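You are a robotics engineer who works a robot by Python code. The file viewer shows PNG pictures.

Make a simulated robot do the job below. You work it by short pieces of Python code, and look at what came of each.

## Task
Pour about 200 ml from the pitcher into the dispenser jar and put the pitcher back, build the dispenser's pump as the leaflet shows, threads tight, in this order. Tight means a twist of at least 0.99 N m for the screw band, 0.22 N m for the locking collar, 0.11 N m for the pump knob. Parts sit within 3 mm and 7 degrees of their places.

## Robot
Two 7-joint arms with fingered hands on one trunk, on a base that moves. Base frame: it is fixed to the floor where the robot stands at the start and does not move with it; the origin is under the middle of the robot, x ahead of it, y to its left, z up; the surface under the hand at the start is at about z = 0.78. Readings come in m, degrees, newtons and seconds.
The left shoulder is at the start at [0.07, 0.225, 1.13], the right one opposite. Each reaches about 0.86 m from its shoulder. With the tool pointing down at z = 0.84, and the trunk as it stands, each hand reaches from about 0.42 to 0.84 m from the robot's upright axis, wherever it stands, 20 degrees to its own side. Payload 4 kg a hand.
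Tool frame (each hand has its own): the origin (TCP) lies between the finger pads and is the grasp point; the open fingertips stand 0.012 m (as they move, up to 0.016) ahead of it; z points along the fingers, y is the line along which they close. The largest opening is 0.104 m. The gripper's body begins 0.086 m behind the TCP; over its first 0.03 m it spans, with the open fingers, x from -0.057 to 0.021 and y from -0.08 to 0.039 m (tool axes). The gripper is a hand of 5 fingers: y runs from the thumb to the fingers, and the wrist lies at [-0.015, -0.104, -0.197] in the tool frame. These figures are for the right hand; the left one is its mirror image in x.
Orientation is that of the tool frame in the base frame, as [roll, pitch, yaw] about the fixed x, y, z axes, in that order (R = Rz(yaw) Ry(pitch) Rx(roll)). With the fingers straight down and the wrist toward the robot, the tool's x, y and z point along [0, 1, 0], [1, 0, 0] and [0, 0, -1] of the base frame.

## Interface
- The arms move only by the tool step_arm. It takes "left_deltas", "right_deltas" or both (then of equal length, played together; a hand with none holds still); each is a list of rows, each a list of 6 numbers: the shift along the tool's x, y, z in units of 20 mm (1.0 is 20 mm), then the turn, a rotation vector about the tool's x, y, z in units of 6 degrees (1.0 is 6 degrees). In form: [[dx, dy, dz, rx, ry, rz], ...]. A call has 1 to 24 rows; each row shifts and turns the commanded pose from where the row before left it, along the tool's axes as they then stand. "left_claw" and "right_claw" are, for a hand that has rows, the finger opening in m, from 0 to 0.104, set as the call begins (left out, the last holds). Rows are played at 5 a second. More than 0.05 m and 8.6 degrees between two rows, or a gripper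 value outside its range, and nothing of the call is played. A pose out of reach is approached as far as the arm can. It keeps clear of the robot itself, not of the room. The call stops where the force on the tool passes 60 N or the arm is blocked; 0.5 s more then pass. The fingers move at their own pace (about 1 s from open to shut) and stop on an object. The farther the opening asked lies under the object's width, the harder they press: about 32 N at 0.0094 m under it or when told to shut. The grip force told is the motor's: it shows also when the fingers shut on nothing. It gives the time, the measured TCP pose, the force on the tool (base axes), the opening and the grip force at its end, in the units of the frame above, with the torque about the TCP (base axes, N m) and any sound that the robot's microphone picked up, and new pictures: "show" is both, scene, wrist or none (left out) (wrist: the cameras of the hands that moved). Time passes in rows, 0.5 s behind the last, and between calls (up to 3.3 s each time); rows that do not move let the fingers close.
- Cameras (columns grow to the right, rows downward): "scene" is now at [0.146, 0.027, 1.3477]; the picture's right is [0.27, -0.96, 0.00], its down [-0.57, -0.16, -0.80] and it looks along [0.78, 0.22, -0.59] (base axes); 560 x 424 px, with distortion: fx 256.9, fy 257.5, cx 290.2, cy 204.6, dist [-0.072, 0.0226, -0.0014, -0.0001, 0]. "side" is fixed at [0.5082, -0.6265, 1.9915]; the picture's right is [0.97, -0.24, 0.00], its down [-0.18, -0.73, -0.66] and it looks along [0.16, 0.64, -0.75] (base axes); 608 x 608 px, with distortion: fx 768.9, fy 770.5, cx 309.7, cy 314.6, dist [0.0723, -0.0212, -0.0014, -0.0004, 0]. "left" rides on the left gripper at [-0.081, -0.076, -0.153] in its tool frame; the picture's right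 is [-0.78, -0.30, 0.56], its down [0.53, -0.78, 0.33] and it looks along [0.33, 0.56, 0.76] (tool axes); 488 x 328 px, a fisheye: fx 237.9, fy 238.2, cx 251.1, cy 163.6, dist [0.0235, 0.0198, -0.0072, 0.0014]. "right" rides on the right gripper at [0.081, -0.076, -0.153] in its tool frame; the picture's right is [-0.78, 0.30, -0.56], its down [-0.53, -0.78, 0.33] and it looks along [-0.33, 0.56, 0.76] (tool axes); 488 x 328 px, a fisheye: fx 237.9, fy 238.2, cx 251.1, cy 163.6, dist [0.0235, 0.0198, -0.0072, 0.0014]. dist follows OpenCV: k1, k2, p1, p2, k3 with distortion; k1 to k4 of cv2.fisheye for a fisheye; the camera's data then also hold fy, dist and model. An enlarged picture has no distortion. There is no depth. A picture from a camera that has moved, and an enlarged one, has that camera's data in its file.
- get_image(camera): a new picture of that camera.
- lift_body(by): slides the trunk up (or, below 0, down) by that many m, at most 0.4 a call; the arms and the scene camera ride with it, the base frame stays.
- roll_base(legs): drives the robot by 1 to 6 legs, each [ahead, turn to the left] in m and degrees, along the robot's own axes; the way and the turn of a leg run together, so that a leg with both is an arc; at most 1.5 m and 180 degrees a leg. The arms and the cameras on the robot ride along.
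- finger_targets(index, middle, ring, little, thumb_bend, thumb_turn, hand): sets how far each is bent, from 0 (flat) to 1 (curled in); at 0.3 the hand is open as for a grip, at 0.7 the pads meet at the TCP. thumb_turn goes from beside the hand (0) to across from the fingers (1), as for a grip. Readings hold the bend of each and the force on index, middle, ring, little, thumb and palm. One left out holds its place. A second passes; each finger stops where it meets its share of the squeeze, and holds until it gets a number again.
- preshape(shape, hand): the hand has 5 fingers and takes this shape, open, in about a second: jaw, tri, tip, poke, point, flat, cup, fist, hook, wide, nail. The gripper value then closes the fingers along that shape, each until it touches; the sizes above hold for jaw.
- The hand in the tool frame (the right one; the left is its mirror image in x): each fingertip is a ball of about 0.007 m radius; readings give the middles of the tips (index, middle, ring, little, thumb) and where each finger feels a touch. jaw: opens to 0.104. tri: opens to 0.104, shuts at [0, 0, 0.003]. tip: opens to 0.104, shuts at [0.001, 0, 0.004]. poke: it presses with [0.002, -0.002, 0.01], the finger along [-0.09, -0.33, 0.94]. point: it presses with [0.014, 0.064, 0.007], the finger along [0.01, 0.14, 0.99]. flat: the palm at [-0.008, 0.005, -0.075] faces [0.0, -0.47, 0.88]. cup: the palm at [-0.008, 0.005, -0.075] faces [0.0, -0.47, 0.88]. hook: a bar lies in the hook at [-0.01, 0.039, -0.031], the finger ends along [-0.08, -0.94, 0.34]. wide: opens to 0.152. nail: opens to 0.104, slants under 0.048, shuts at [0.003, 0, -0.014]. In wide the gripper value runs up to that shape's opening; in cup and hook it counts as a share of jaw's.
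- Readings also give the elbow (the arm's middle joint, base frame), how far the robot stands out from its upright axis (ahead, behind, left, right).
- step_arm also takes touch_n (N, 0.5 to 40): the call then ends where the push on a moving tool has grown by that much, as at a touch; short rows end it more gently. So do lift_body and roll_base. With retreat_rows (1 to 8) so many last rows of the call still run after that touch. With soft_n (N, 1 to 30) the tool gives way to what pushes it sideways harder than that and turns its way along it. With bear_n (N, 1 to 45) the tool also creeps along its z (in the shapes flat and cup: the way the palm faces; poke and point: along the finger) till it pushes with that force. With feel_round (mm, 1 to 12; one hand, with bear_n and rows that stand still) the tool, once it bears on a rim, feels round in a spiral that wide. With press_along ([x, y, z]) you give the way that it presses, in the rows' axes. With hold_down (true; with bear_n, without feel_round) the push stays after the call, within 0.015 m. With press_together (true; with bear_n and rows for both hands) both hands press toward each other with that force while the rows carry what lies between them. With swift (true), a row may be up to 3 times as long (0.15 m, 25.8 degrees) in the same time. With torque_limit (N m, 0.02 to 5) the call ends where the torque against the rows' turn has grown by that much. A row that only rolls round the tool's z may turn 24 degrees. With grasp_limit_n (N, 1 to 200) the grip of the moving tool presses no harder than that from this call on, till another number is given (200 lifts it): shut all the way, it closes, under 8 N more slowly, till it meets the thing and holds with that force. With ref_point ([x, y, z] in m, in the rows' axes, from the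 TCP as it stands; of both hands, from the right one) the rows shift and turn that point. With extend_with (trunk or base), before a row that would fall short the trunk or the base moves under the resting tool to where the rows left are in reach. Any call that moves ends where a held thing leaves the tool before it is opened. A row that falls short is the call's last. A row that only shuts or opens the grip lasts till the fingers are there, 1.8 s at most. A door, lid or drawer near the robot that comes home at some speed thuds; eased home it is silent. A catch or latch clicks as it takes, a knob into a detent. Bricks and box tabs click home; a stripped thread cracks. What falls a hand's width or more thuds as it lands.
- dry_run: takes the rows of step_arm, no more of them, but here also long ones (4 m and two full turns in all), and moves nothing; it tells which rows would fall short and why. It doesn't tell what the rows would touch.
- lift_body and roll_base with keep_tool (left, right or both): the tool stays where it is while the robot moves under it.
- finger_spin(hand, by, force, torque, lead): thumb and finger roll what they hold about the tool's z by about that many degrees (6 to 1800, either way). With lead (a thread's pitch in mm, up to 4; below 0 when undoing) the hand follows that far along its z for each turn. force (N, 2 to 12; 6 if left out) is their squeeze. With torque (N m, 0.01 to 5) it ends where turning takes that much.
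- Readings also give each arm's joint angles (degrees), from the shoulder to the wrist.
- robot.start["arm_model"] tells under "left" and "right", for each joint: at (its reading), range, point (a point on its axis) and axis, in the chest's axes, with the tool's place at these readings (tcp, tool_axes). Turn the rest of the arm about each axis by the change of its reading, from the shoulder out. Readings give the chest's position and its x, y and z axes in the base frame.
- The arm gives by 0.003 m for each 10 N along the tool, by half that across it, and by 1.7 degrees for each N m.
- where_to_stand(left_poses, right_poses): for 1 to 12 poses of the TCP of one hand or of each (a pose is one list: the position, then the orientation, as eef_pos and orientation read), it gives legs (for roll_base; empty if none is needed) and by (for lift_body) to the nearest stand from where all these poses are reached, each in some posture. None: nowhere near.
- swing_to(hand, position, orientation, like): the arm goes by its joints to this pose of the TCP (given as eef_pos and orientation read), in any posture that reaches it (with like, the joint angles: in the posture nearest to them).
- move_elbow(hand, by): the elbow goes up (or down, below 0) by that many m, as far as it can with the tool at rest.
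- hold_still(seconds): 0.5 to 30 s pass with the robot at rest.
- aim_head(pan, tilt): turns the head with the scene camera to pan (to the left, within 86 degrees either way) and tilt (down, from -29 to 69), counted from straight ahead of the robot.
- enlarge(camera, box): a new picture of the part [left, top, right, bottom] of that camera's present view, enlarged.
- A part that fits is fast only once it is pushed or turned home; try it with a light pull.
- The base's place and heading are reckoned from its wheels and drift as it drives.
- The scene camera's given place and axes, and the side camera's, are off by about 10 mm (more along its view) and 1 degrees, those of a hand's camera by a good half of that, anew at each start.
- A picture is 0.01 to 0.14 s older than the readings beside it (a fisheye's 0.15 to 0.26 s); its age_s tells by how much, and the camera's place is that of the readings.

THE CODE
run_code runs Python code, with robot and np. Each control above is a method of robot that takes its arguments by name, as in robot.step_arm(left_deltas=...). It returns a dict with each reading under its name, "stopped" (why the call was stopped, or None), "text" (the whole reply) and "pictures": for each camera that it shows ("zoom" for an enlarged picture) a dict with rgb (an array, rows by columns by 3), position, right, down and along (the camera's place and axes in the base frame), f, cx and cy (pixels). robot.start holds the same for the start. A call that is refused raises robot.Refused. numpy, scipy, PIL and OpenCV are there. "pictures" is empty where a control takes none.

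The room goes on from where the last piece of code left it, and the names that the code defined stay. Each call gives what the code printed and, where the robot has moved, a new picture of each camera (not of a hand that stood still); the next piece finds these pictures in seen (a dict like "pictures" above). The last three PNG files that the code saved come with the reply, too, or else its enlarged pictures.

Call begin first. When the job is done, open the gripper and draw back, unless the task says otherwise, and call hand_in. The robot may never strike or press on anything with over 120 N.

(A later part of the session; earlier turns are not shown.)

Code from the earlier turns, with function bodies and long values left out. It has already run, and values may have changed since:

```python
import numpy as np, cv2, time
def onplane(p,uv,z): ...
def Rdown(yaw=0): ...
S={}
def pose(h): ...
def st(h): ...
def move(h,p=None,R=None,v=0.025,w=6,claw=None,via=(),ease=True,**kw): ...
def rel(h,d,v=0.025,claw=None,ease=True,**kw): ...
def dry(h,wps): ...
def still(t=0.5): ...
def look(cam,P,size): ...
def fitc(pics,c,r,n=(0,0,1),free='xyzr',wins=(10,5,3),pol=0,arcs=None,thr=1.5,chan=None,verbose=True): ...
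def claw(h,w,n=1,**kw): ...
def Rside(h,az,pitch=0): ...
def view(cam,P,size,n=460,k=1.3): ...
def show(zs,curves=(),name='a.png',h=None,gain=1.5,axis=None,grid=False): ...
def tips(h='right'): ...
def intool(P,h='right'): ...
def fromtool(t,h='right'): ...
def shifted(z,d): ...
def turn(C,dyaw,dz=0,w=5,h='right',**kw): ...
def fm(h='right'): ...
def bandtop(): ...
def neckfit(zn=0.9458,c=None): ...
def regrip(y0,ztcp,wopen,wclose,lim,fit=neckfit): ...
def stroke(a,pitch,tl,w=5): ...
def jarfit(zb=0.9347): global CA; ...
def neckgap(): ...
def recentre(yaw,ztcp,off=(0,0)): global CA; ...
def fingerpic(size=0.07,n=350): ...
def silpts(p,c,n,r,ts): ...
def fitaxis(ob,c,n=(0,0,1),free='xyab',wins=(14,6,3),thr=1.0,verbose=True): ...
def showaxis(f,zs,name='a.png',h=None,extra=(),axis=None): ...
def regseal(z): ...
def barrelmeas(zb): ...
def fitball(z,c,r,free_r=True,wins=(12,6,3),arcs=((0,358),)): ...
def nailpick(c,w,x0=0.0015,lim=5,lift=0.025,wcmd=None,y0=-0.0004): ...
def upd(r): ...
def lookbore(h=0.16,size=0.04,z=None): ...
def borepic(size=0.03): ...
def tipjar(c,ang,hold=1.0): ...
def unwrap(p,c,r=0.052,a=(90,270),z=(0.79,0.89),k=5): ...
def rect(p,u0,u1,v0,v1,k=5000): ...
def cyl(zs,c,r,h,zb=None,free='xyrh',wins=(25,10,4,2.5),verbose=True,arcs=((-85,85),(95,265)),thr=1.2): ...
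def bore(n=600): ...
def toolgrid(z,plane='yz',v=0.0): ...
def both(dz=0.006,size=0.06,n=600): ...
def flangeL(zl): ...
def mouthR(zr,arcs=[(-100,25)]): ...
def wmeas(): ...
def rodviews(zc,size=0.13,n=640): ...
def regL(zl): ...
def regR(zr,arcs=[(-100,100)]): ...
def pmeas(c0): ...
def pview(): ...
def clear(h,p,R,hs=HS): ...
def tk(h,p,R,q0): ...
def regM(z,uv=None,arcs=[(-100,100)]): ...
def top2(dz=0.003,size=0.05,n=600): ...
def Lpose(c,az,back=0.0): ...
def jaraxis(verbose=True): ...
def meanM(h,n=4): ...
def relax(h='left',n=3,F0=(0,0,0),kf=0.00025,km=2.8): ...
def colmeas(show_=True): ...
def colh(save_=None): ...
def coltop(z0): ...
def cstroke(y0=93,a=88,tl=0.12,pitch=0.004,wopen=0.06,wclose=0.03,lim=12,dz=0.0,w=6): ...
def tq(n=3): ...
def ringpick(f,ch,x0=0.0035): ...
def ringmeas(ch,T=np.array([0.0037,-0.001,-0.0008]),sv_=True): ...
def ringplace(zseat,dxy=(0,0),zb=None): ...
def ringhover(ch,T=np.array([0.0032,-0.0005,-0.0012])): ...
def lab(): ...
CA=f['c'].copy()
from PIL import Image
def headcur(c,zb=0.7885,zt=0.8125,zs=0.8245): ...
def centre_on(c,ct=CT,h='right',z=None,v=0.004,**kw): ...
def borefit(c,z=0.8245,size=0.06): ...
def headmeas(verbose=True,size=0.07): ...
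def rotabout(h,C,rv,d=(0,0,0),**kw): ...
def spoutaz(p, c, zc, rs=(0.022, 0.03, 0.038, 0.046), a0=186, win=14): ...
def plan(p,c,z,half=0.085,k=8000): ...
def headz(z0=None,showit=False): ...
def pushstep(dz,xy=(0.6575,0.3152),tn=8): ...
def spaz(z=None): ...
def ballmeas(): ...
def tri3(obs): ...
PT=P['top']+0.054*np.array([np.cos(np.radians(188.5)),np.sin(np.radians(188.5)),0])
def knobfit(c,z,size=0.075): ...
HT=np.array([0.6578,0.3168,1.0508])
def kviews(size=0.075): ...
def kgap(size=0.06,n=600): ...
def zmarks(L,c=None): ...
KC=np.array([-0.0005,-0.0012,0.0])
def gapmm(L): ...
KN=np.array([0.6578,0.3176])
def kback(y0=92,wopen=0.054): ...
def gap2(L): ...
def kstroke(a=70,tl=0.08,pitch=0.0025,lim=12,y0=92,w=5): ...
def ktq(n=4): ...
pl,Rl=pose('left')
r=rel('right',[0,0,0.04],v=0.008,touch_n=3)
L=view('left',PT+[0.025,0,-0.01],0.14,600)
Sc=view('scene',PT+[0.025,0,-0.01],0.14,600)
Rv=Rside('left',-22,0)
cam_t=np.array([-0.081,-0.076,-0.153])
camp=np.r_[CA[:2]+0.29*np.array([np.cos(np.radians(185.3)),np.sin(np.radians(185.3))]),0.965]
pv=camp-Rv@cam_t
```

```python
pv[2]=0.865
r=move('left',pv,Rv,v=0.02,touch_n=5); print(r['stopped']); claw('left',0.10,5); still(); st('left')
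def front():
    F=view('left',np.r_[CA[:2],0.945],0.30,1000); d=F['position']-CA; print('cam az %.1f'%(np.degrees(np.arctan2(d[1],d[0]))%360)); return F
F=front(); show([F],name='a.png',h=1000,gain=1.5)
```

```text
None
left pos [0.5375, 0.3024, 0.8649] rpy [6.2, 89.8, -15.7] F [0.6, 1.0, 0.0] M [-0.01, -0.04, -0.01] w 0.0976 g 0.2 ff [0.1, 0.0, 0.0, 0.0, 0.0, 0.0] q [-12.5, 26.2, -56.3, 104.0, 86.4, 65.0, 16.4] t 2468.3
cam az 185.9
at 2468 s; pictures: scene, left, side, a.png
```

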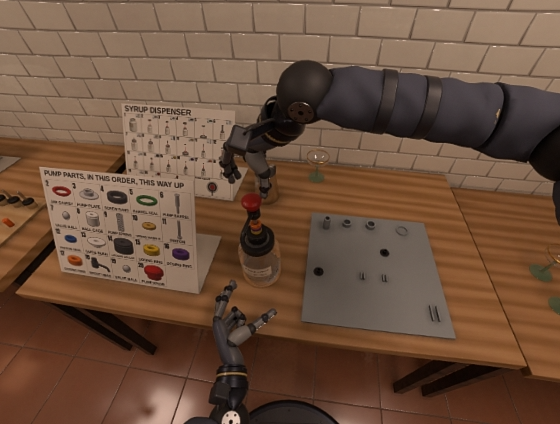

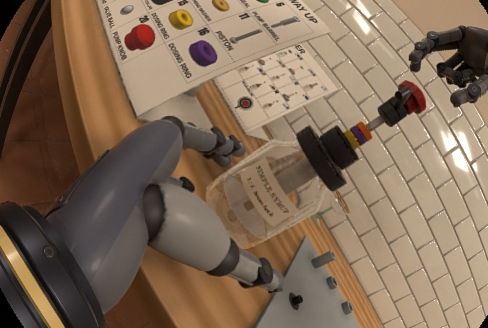

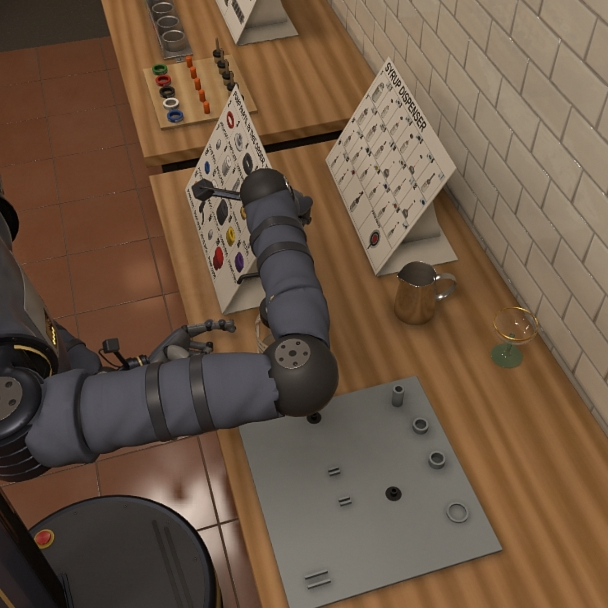

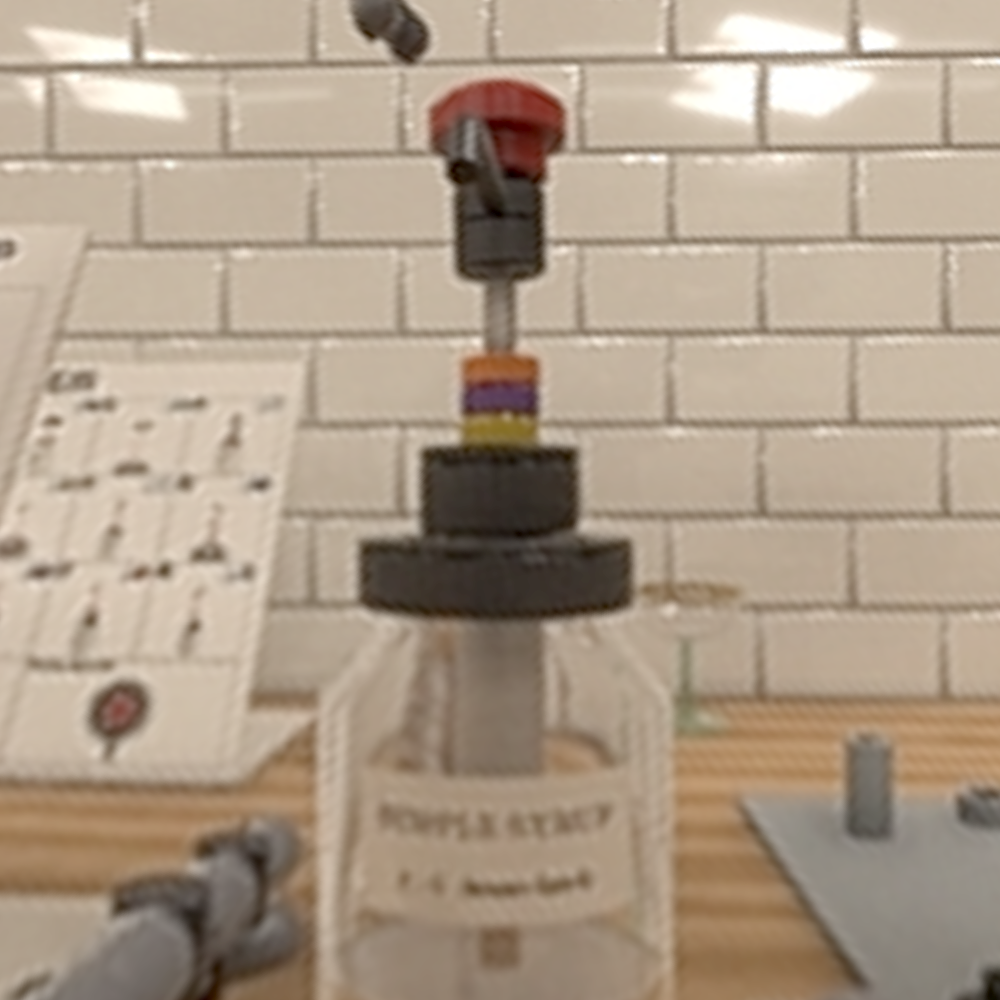

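```python
def spview(): 
    return view('left',np.r_[HT[:2],1.035],0.08,700), view('left',np.r_[CA[:2],0.86],0.13,700)
zk=1.0670-0.002*1125/360
move('right',np.r_[KN,zk+0.02]-Rdown(62)@KC,Rdown(62),v=0.006)
r=centre_on(np.r_[KN,0],ct=KC,z=zk,v=0.004,touch_n=2.5); print(r['stopped']); claw('right',0.048,3); still()
g=fitc([look('right',np.r_[KN,zk],0.075)],np.r_[KN,zk+0.0012],0.0207,free='xy',wins=(14,7,4)); print(intool(g['c']))
a0,_=spview()
claw('right',0.03,6,grasp_limit_n=7); still(); fm()
a1,_=spview()
turn(fromtool(KC),6.5,w=1.5); still(); fm()
a2,l2=spview()
show([a0,a1,a2],name='a.png',h=520,gain=1.8)
```

```text
None
circle c [0.6566 0.3177 1.0619] r 20.70 tilt [0. 0.] inl 76/175 med 1.18
[ 0.0001 -0.0033 -0.0006]
r yaw 62.2 z 1.0612 F [0.2, -0.7, 1.5] M [0.03, -0.01, -0.02] g 6.7 ff [3.2, 3.1, 0.1, 0.0, 6.4, 0.0] | L F [-0.2, -0.4, 1.3] M [-0.01, 0.0, -0.01]
r yaw 68.4 z 1.0611 F [0.0, 0.0, 0.0] M [0.0, 0.0, 0.01] g 6.4 ff [3.2, 3.2, 0.0, 0.0, 6.6, 0.0] | L F [-1.1, 0.1, 0.5] M [-0.01, 0.0, -0.01]
at 2478 s; pictures: scene, right, side, a.png
```

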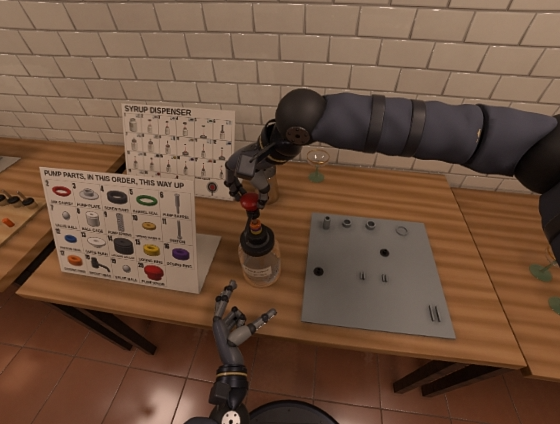

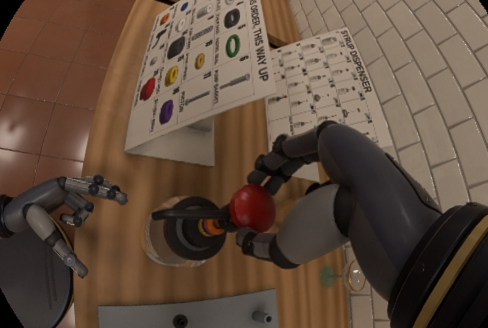

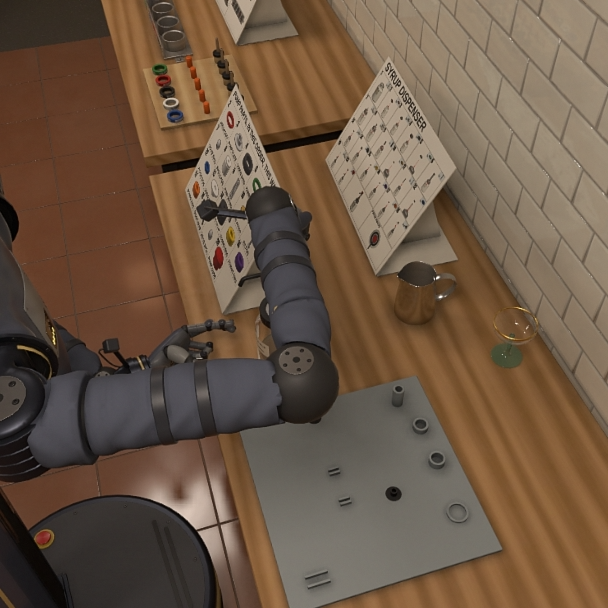

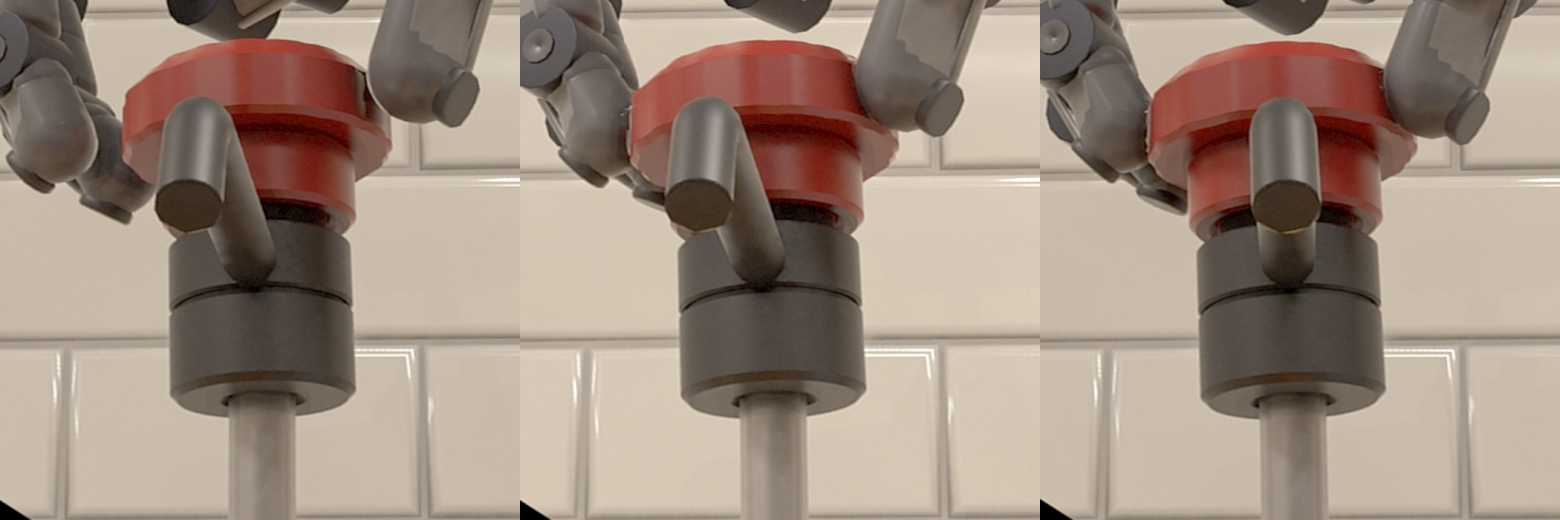

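```python
rel('right',[-0.0006,-0.0014,0.0003],v=0.001); still()
claw('right',0.042,4); claw('right',0.062,4); still(); st('right')
a0,_=spview()
r=rel('right',[0,0,0.06],v=0.008,touch_n=3); print(r['stopped']); still(3)
a1,l1=spview(); show([a0,a1,l1],name='a.png',h=520,gain=1.6)
```

```text
right pos [0.6572, 0.318, 1.0623] rpy [179.8, -0.1, 158.4] F [-0.6, -0.6, -0.2] M [-0.02, 0.0, -0.01] w 0.0612 g 0.0 ff [0.0, 0.0, 0.0, 0.0, 0.0, 0.1] q [92.9, 19.6, -91.3, 98.2, 77.7, -54.7, 25.1] t 2482.5
None
at 2488 s; pictures: scene, right, side, a.png
```

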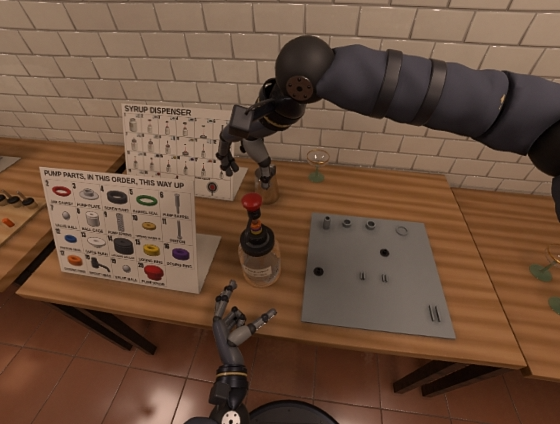

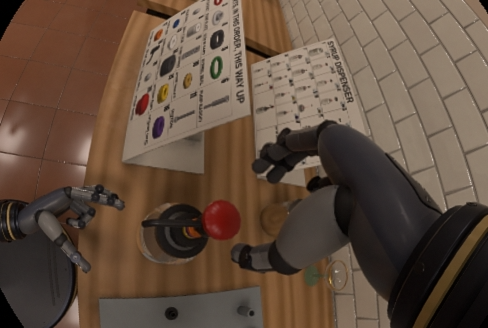

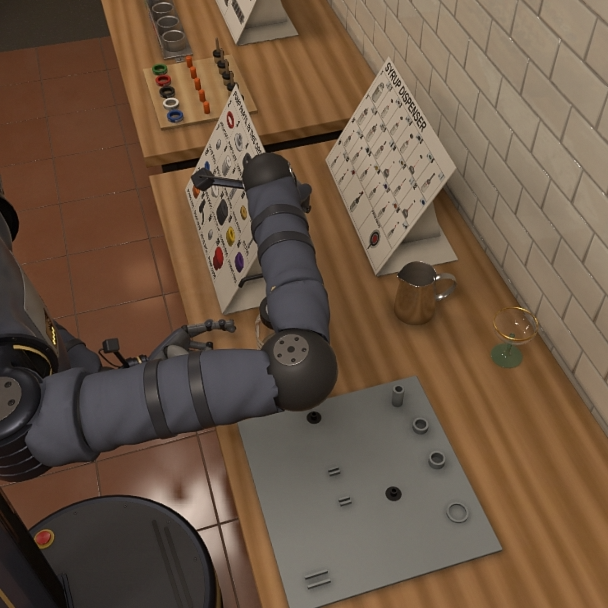

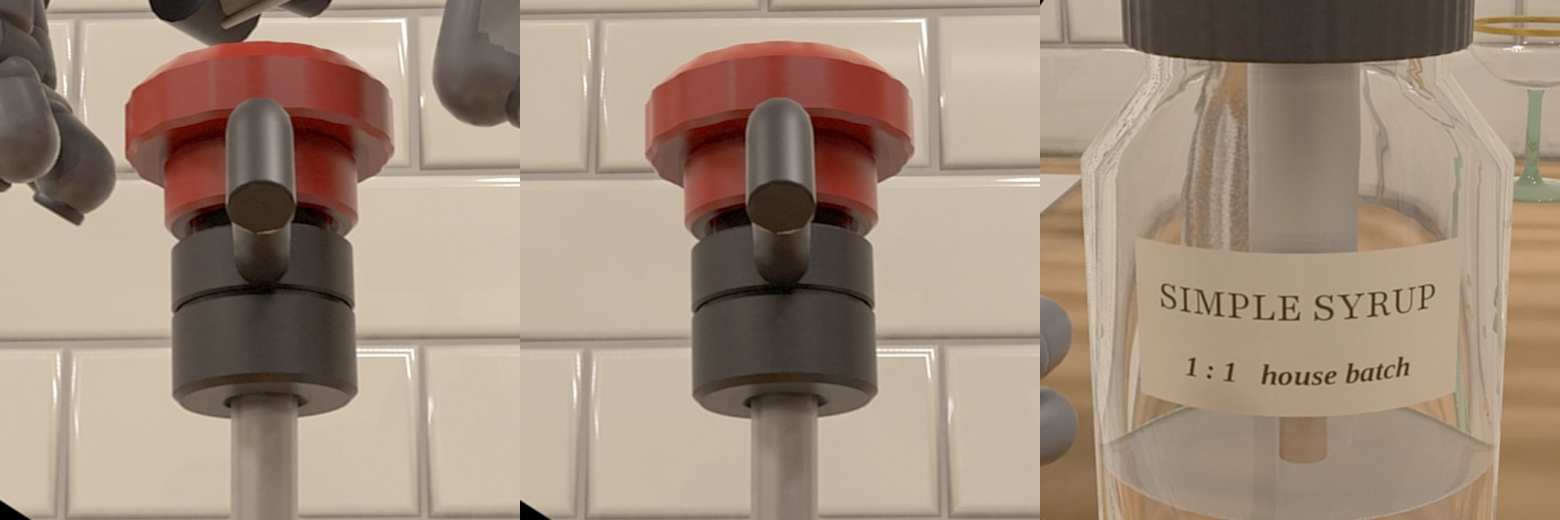

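```python
fig=onplane(seen['side'],(359,215),0.85)
zl=robot.enlarge(camera='right',box=[240,70,300,140])['pictures']['zoom']
wps=[(np.array([0.66,0.15,1.13]),Rdown(50)),(np.array([0.64,-0.10,1.08]),Rdown(30))]
print(dry('right',wps))
r=move('right',wps[-1][0],wps[-1][1],v=0.03,via=wps[:-1]); print(r['stopped']); claw('right',0.09,3); still()
z1=robot.enlarge(camera='side',box=[342,182,378,218])['pictures']['zoom']
z2=view('side',np.r_[CA[:2],0.95],0.26,700)
z3=view('left',np.r_[CA[:2],1.0],0.15,700)
Image.fromarray(np.hstack([cv2.resize(x,(int(x.shape[1]*560/x.shape[0]),560),interpolation=cv2.INTER_CUBIC) for x in (z1['rgb'],z2['rgb'],zl['rgb'])])).save('a.png')
show([z3],name='b.png',h=700,gain=1.6)
```

```text
every row is in reach
right fingertips at the last pose, as now bent (base frame): [[0.668, -0.072, 1.077], [0.677, -0.087, 1.077], [0.646, -0.124, 1.136], [0.651, -0.134, 1.143], [0.606, -0.119, 1.078]]
None
at 2494 s; pictures: scene, right, side, a.png, b.png
```

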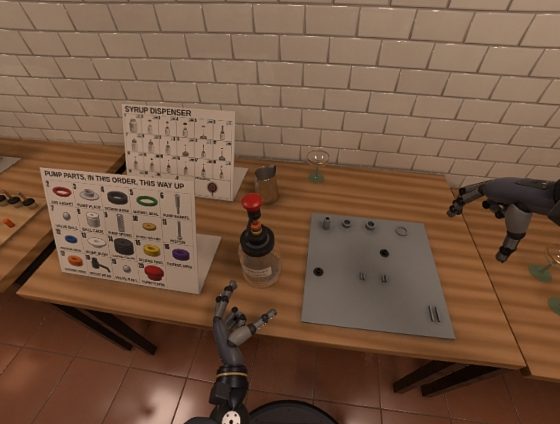

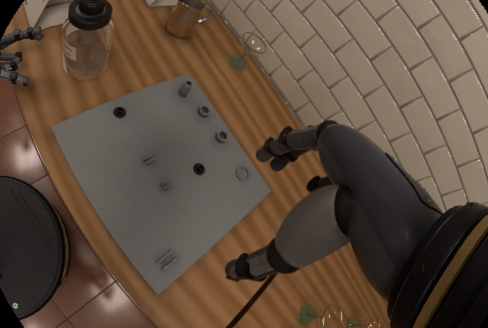

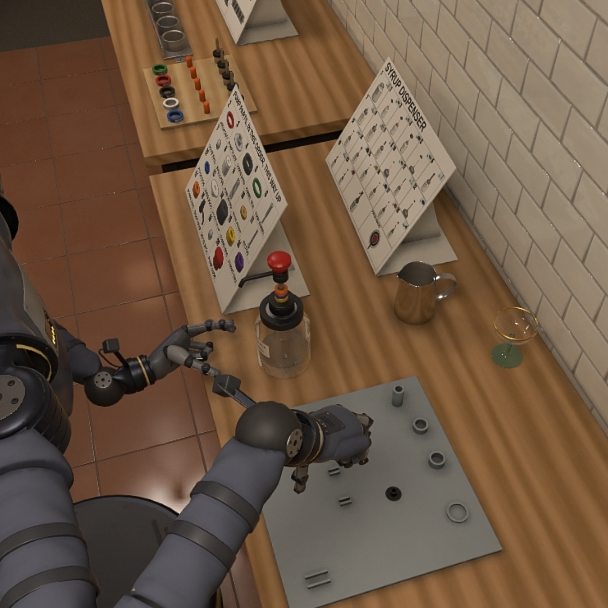

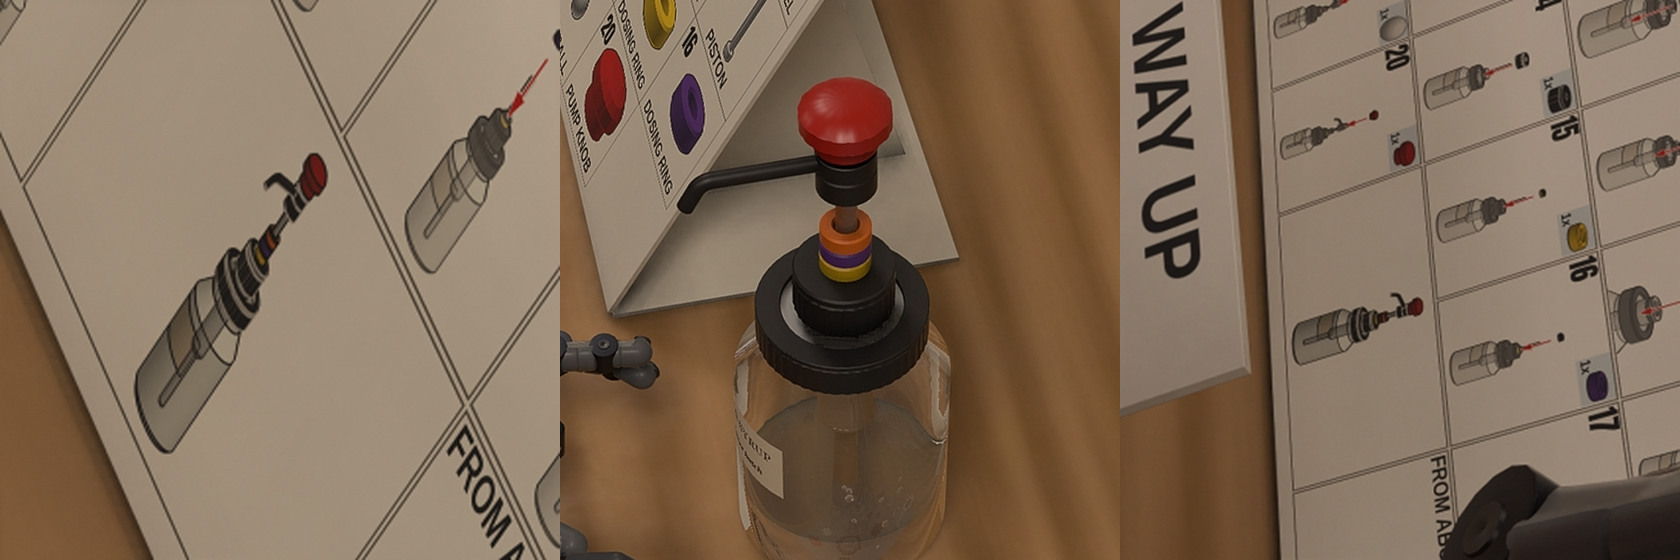

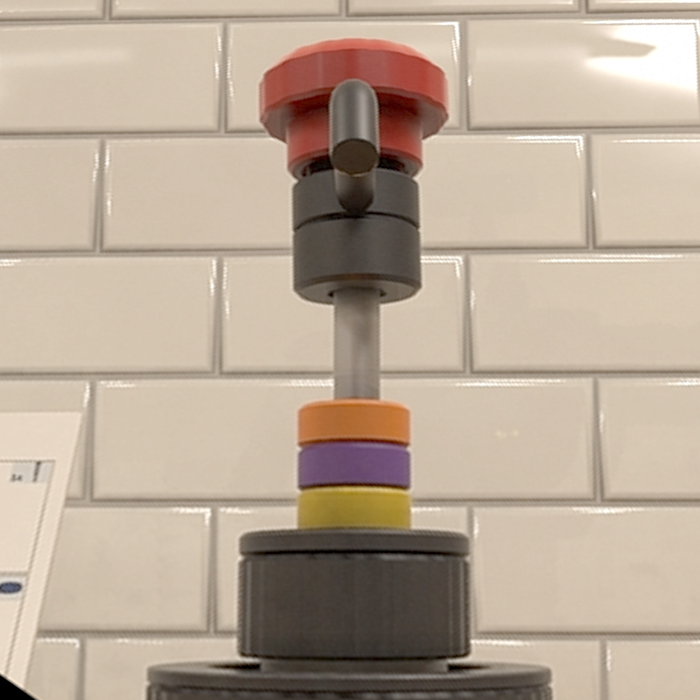

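```python
wl=[(np.array([0.515,0.33,0.90]),Rside('left',-32,0)),(np.array([0.48,0.40,0.97]),Rside('left',-40,0))]
print(dry('left',wl))
```

```text
every row is in reach
left fingertips at the last pose, as now bent (base frame): [[0.519, 0.441, 0.979], [0.52, 0.442, 0.961], [0.433, 0.431, 0.945], [0.427, 0.435, 0.933], [0.444, 0.355, 0.97]]
at 2494 s; pictures: scene, side
```

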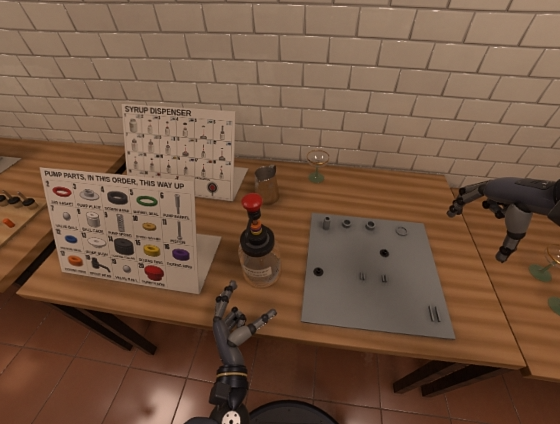

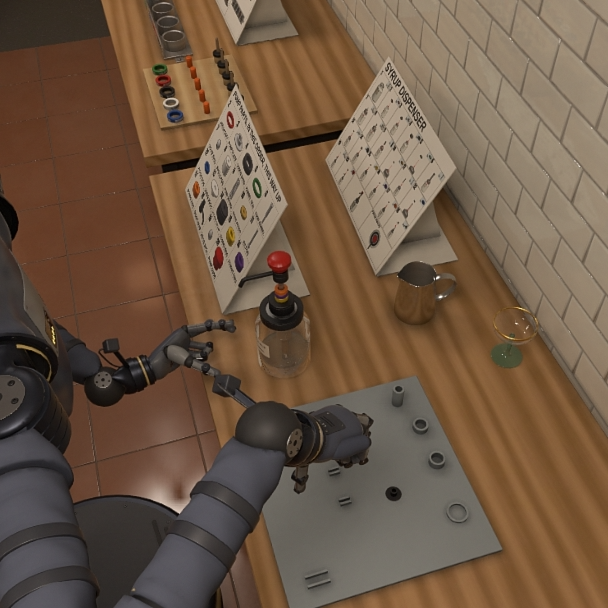

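```python
r=move('left',wl[-1][0],wl[-1][1],v=0.02,via=wl[:-1],touch_n=5); print(r['stopped'])
claw('left',0.104,2); claw('right',0.104,2); still(10); st('left'); st('right')
now=robot.get_image(camera='side')['pictures']['side']['rgb']; s0=robot.start['pictures']['side']['rgb']
Image.fromarray(np.hstack([s0,now])).save('a.png')
zsp=1.031; Sz=look('scene',np.r_[HT[:2],zsp]+[-0.03,0,0],0.14); Sl=look('scene',np.r_[CA[:2],0.86],0.18)
pl_=plan(Sz,HT,zsp); uw=unwrap(Sl,CA,z=(0.82,0.885),k=5)
Image.fromarray(pl_).save('b.png')
tb=view('scene',np.array([0.70,0.30,0.80]),0.42,800); show([tb],name='c.png',h=800,gain=1.5)
```

```text
None
left pos [0.48, 0.4, 0.9712] rpy [170.0, 89.9, 130.0] F [-0.1, -0.1, -0.2] M [0.01, 0.0, 0.02] w 0.1008 g 0.0 ff [0.0, 0.0, 0.1, 0.0, 0.0, 0.1] q [-20.6, 67.5, -50.4, 130.8, 90.6, 58.0, 31.0] t 2517.5
right pos [0.6394, -0.0986, 1.0816] rpy [179.5, 0.4, 120.3] F [0.2, -1.2, 0.0] M [-0.01, -0.01, 0.02] w 0.0975 g 0.0 ff [0.0, 0.1, 0.0, 0.0, 0.1, 0.0] q [93.6, 92.7, -86.5, 131.6, 81.2, -60.4, 21.8] t 2517.5
at 2519 s; pictures: scene, right, left, side, a.png, b.png, c.png
```

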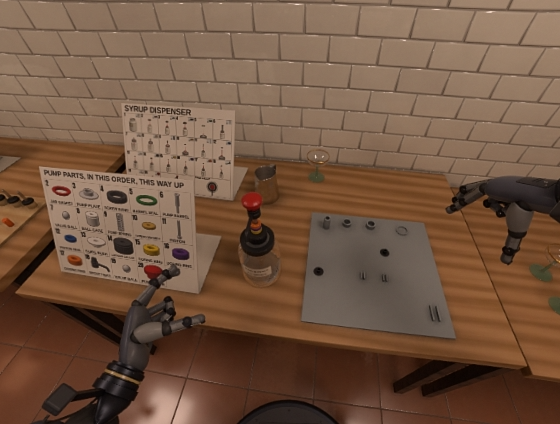

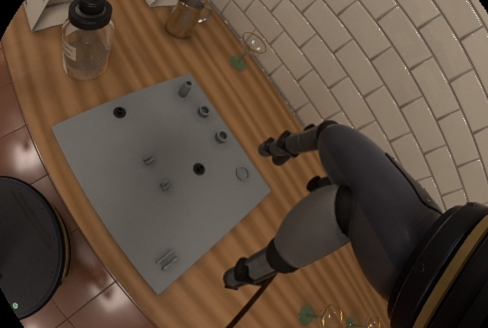

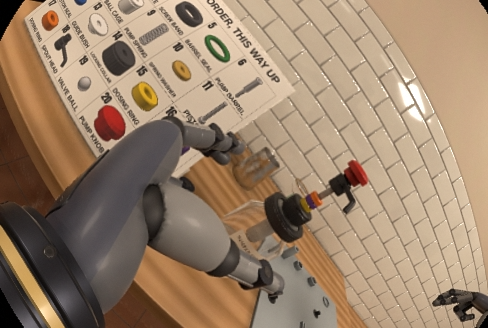

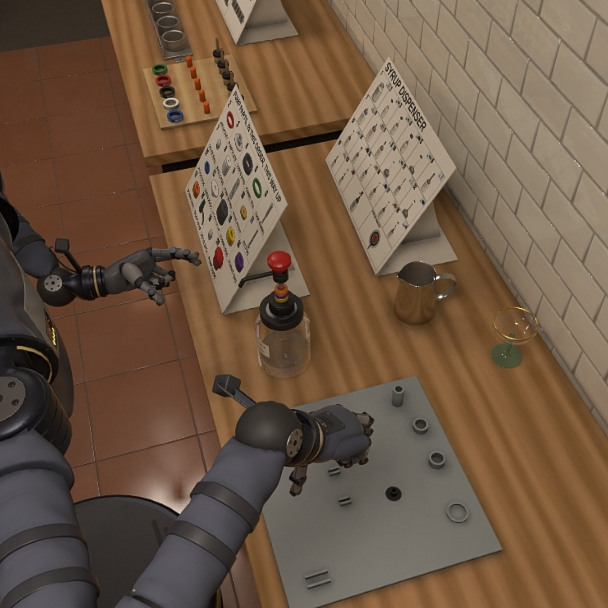

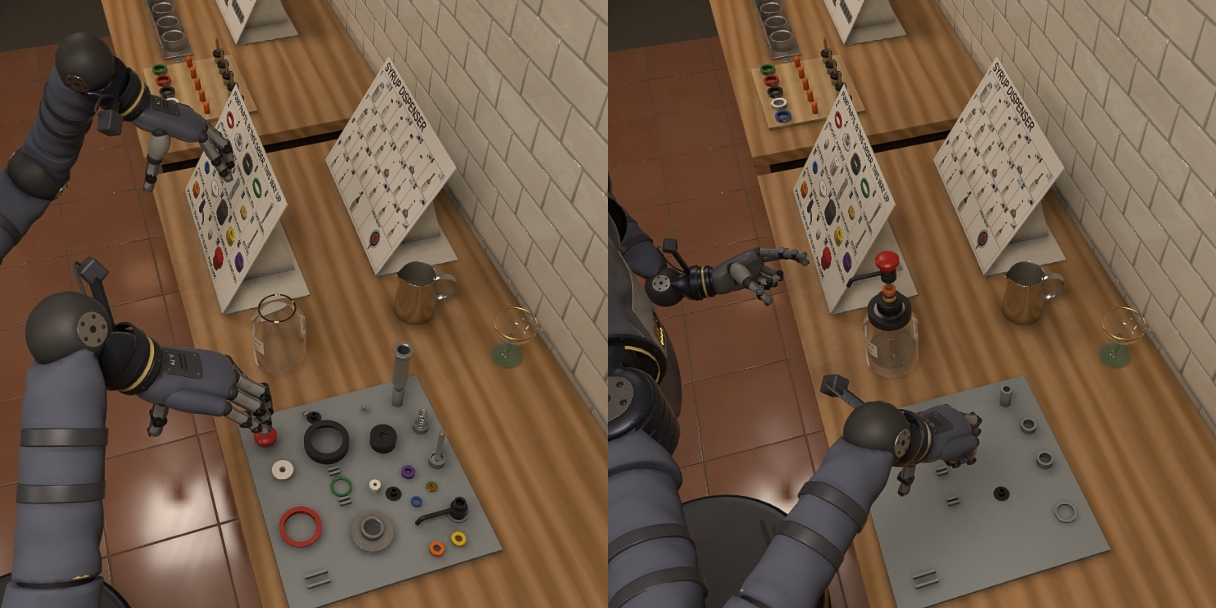

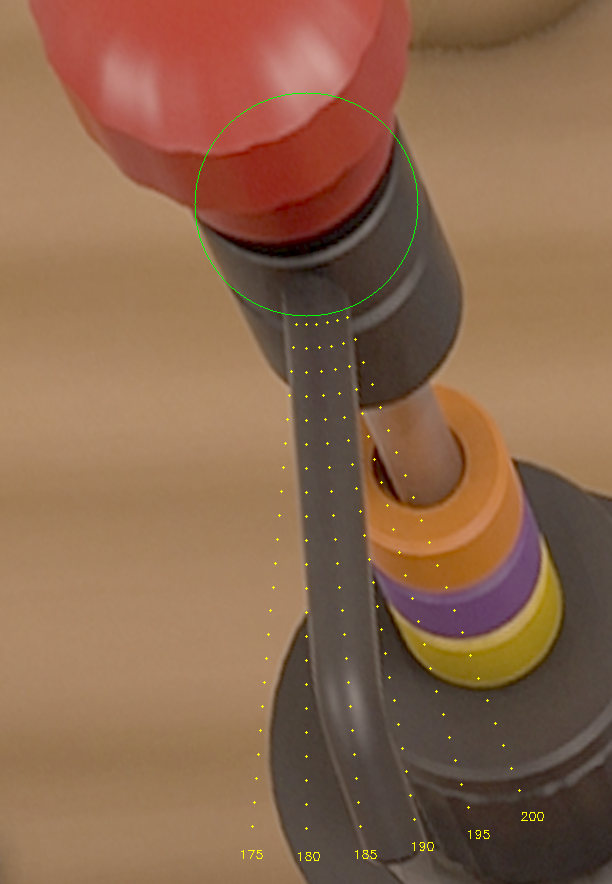

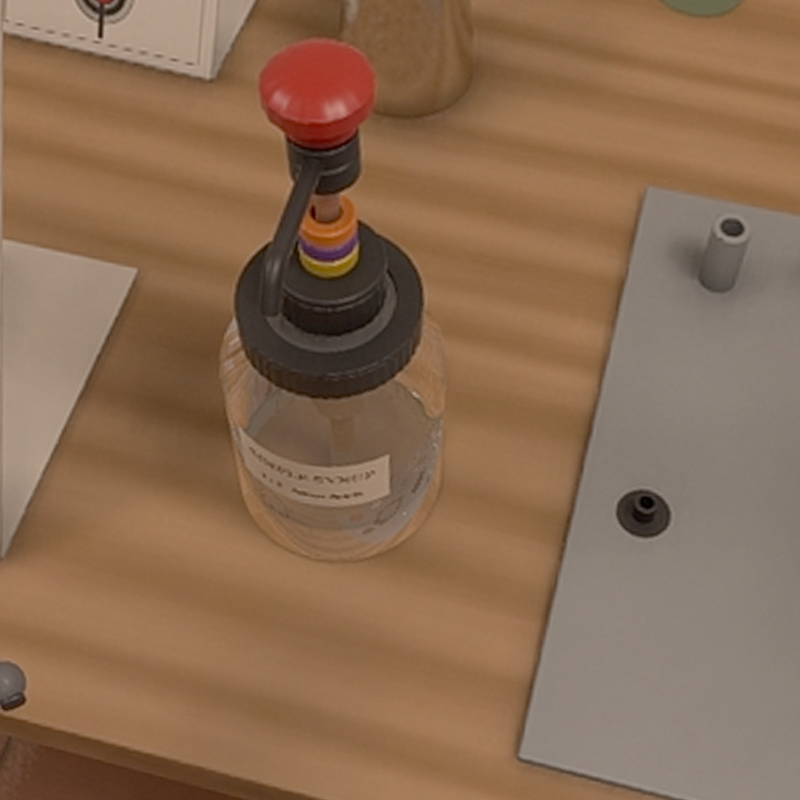

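Request:
hand_in()

```text
Handed in.
```

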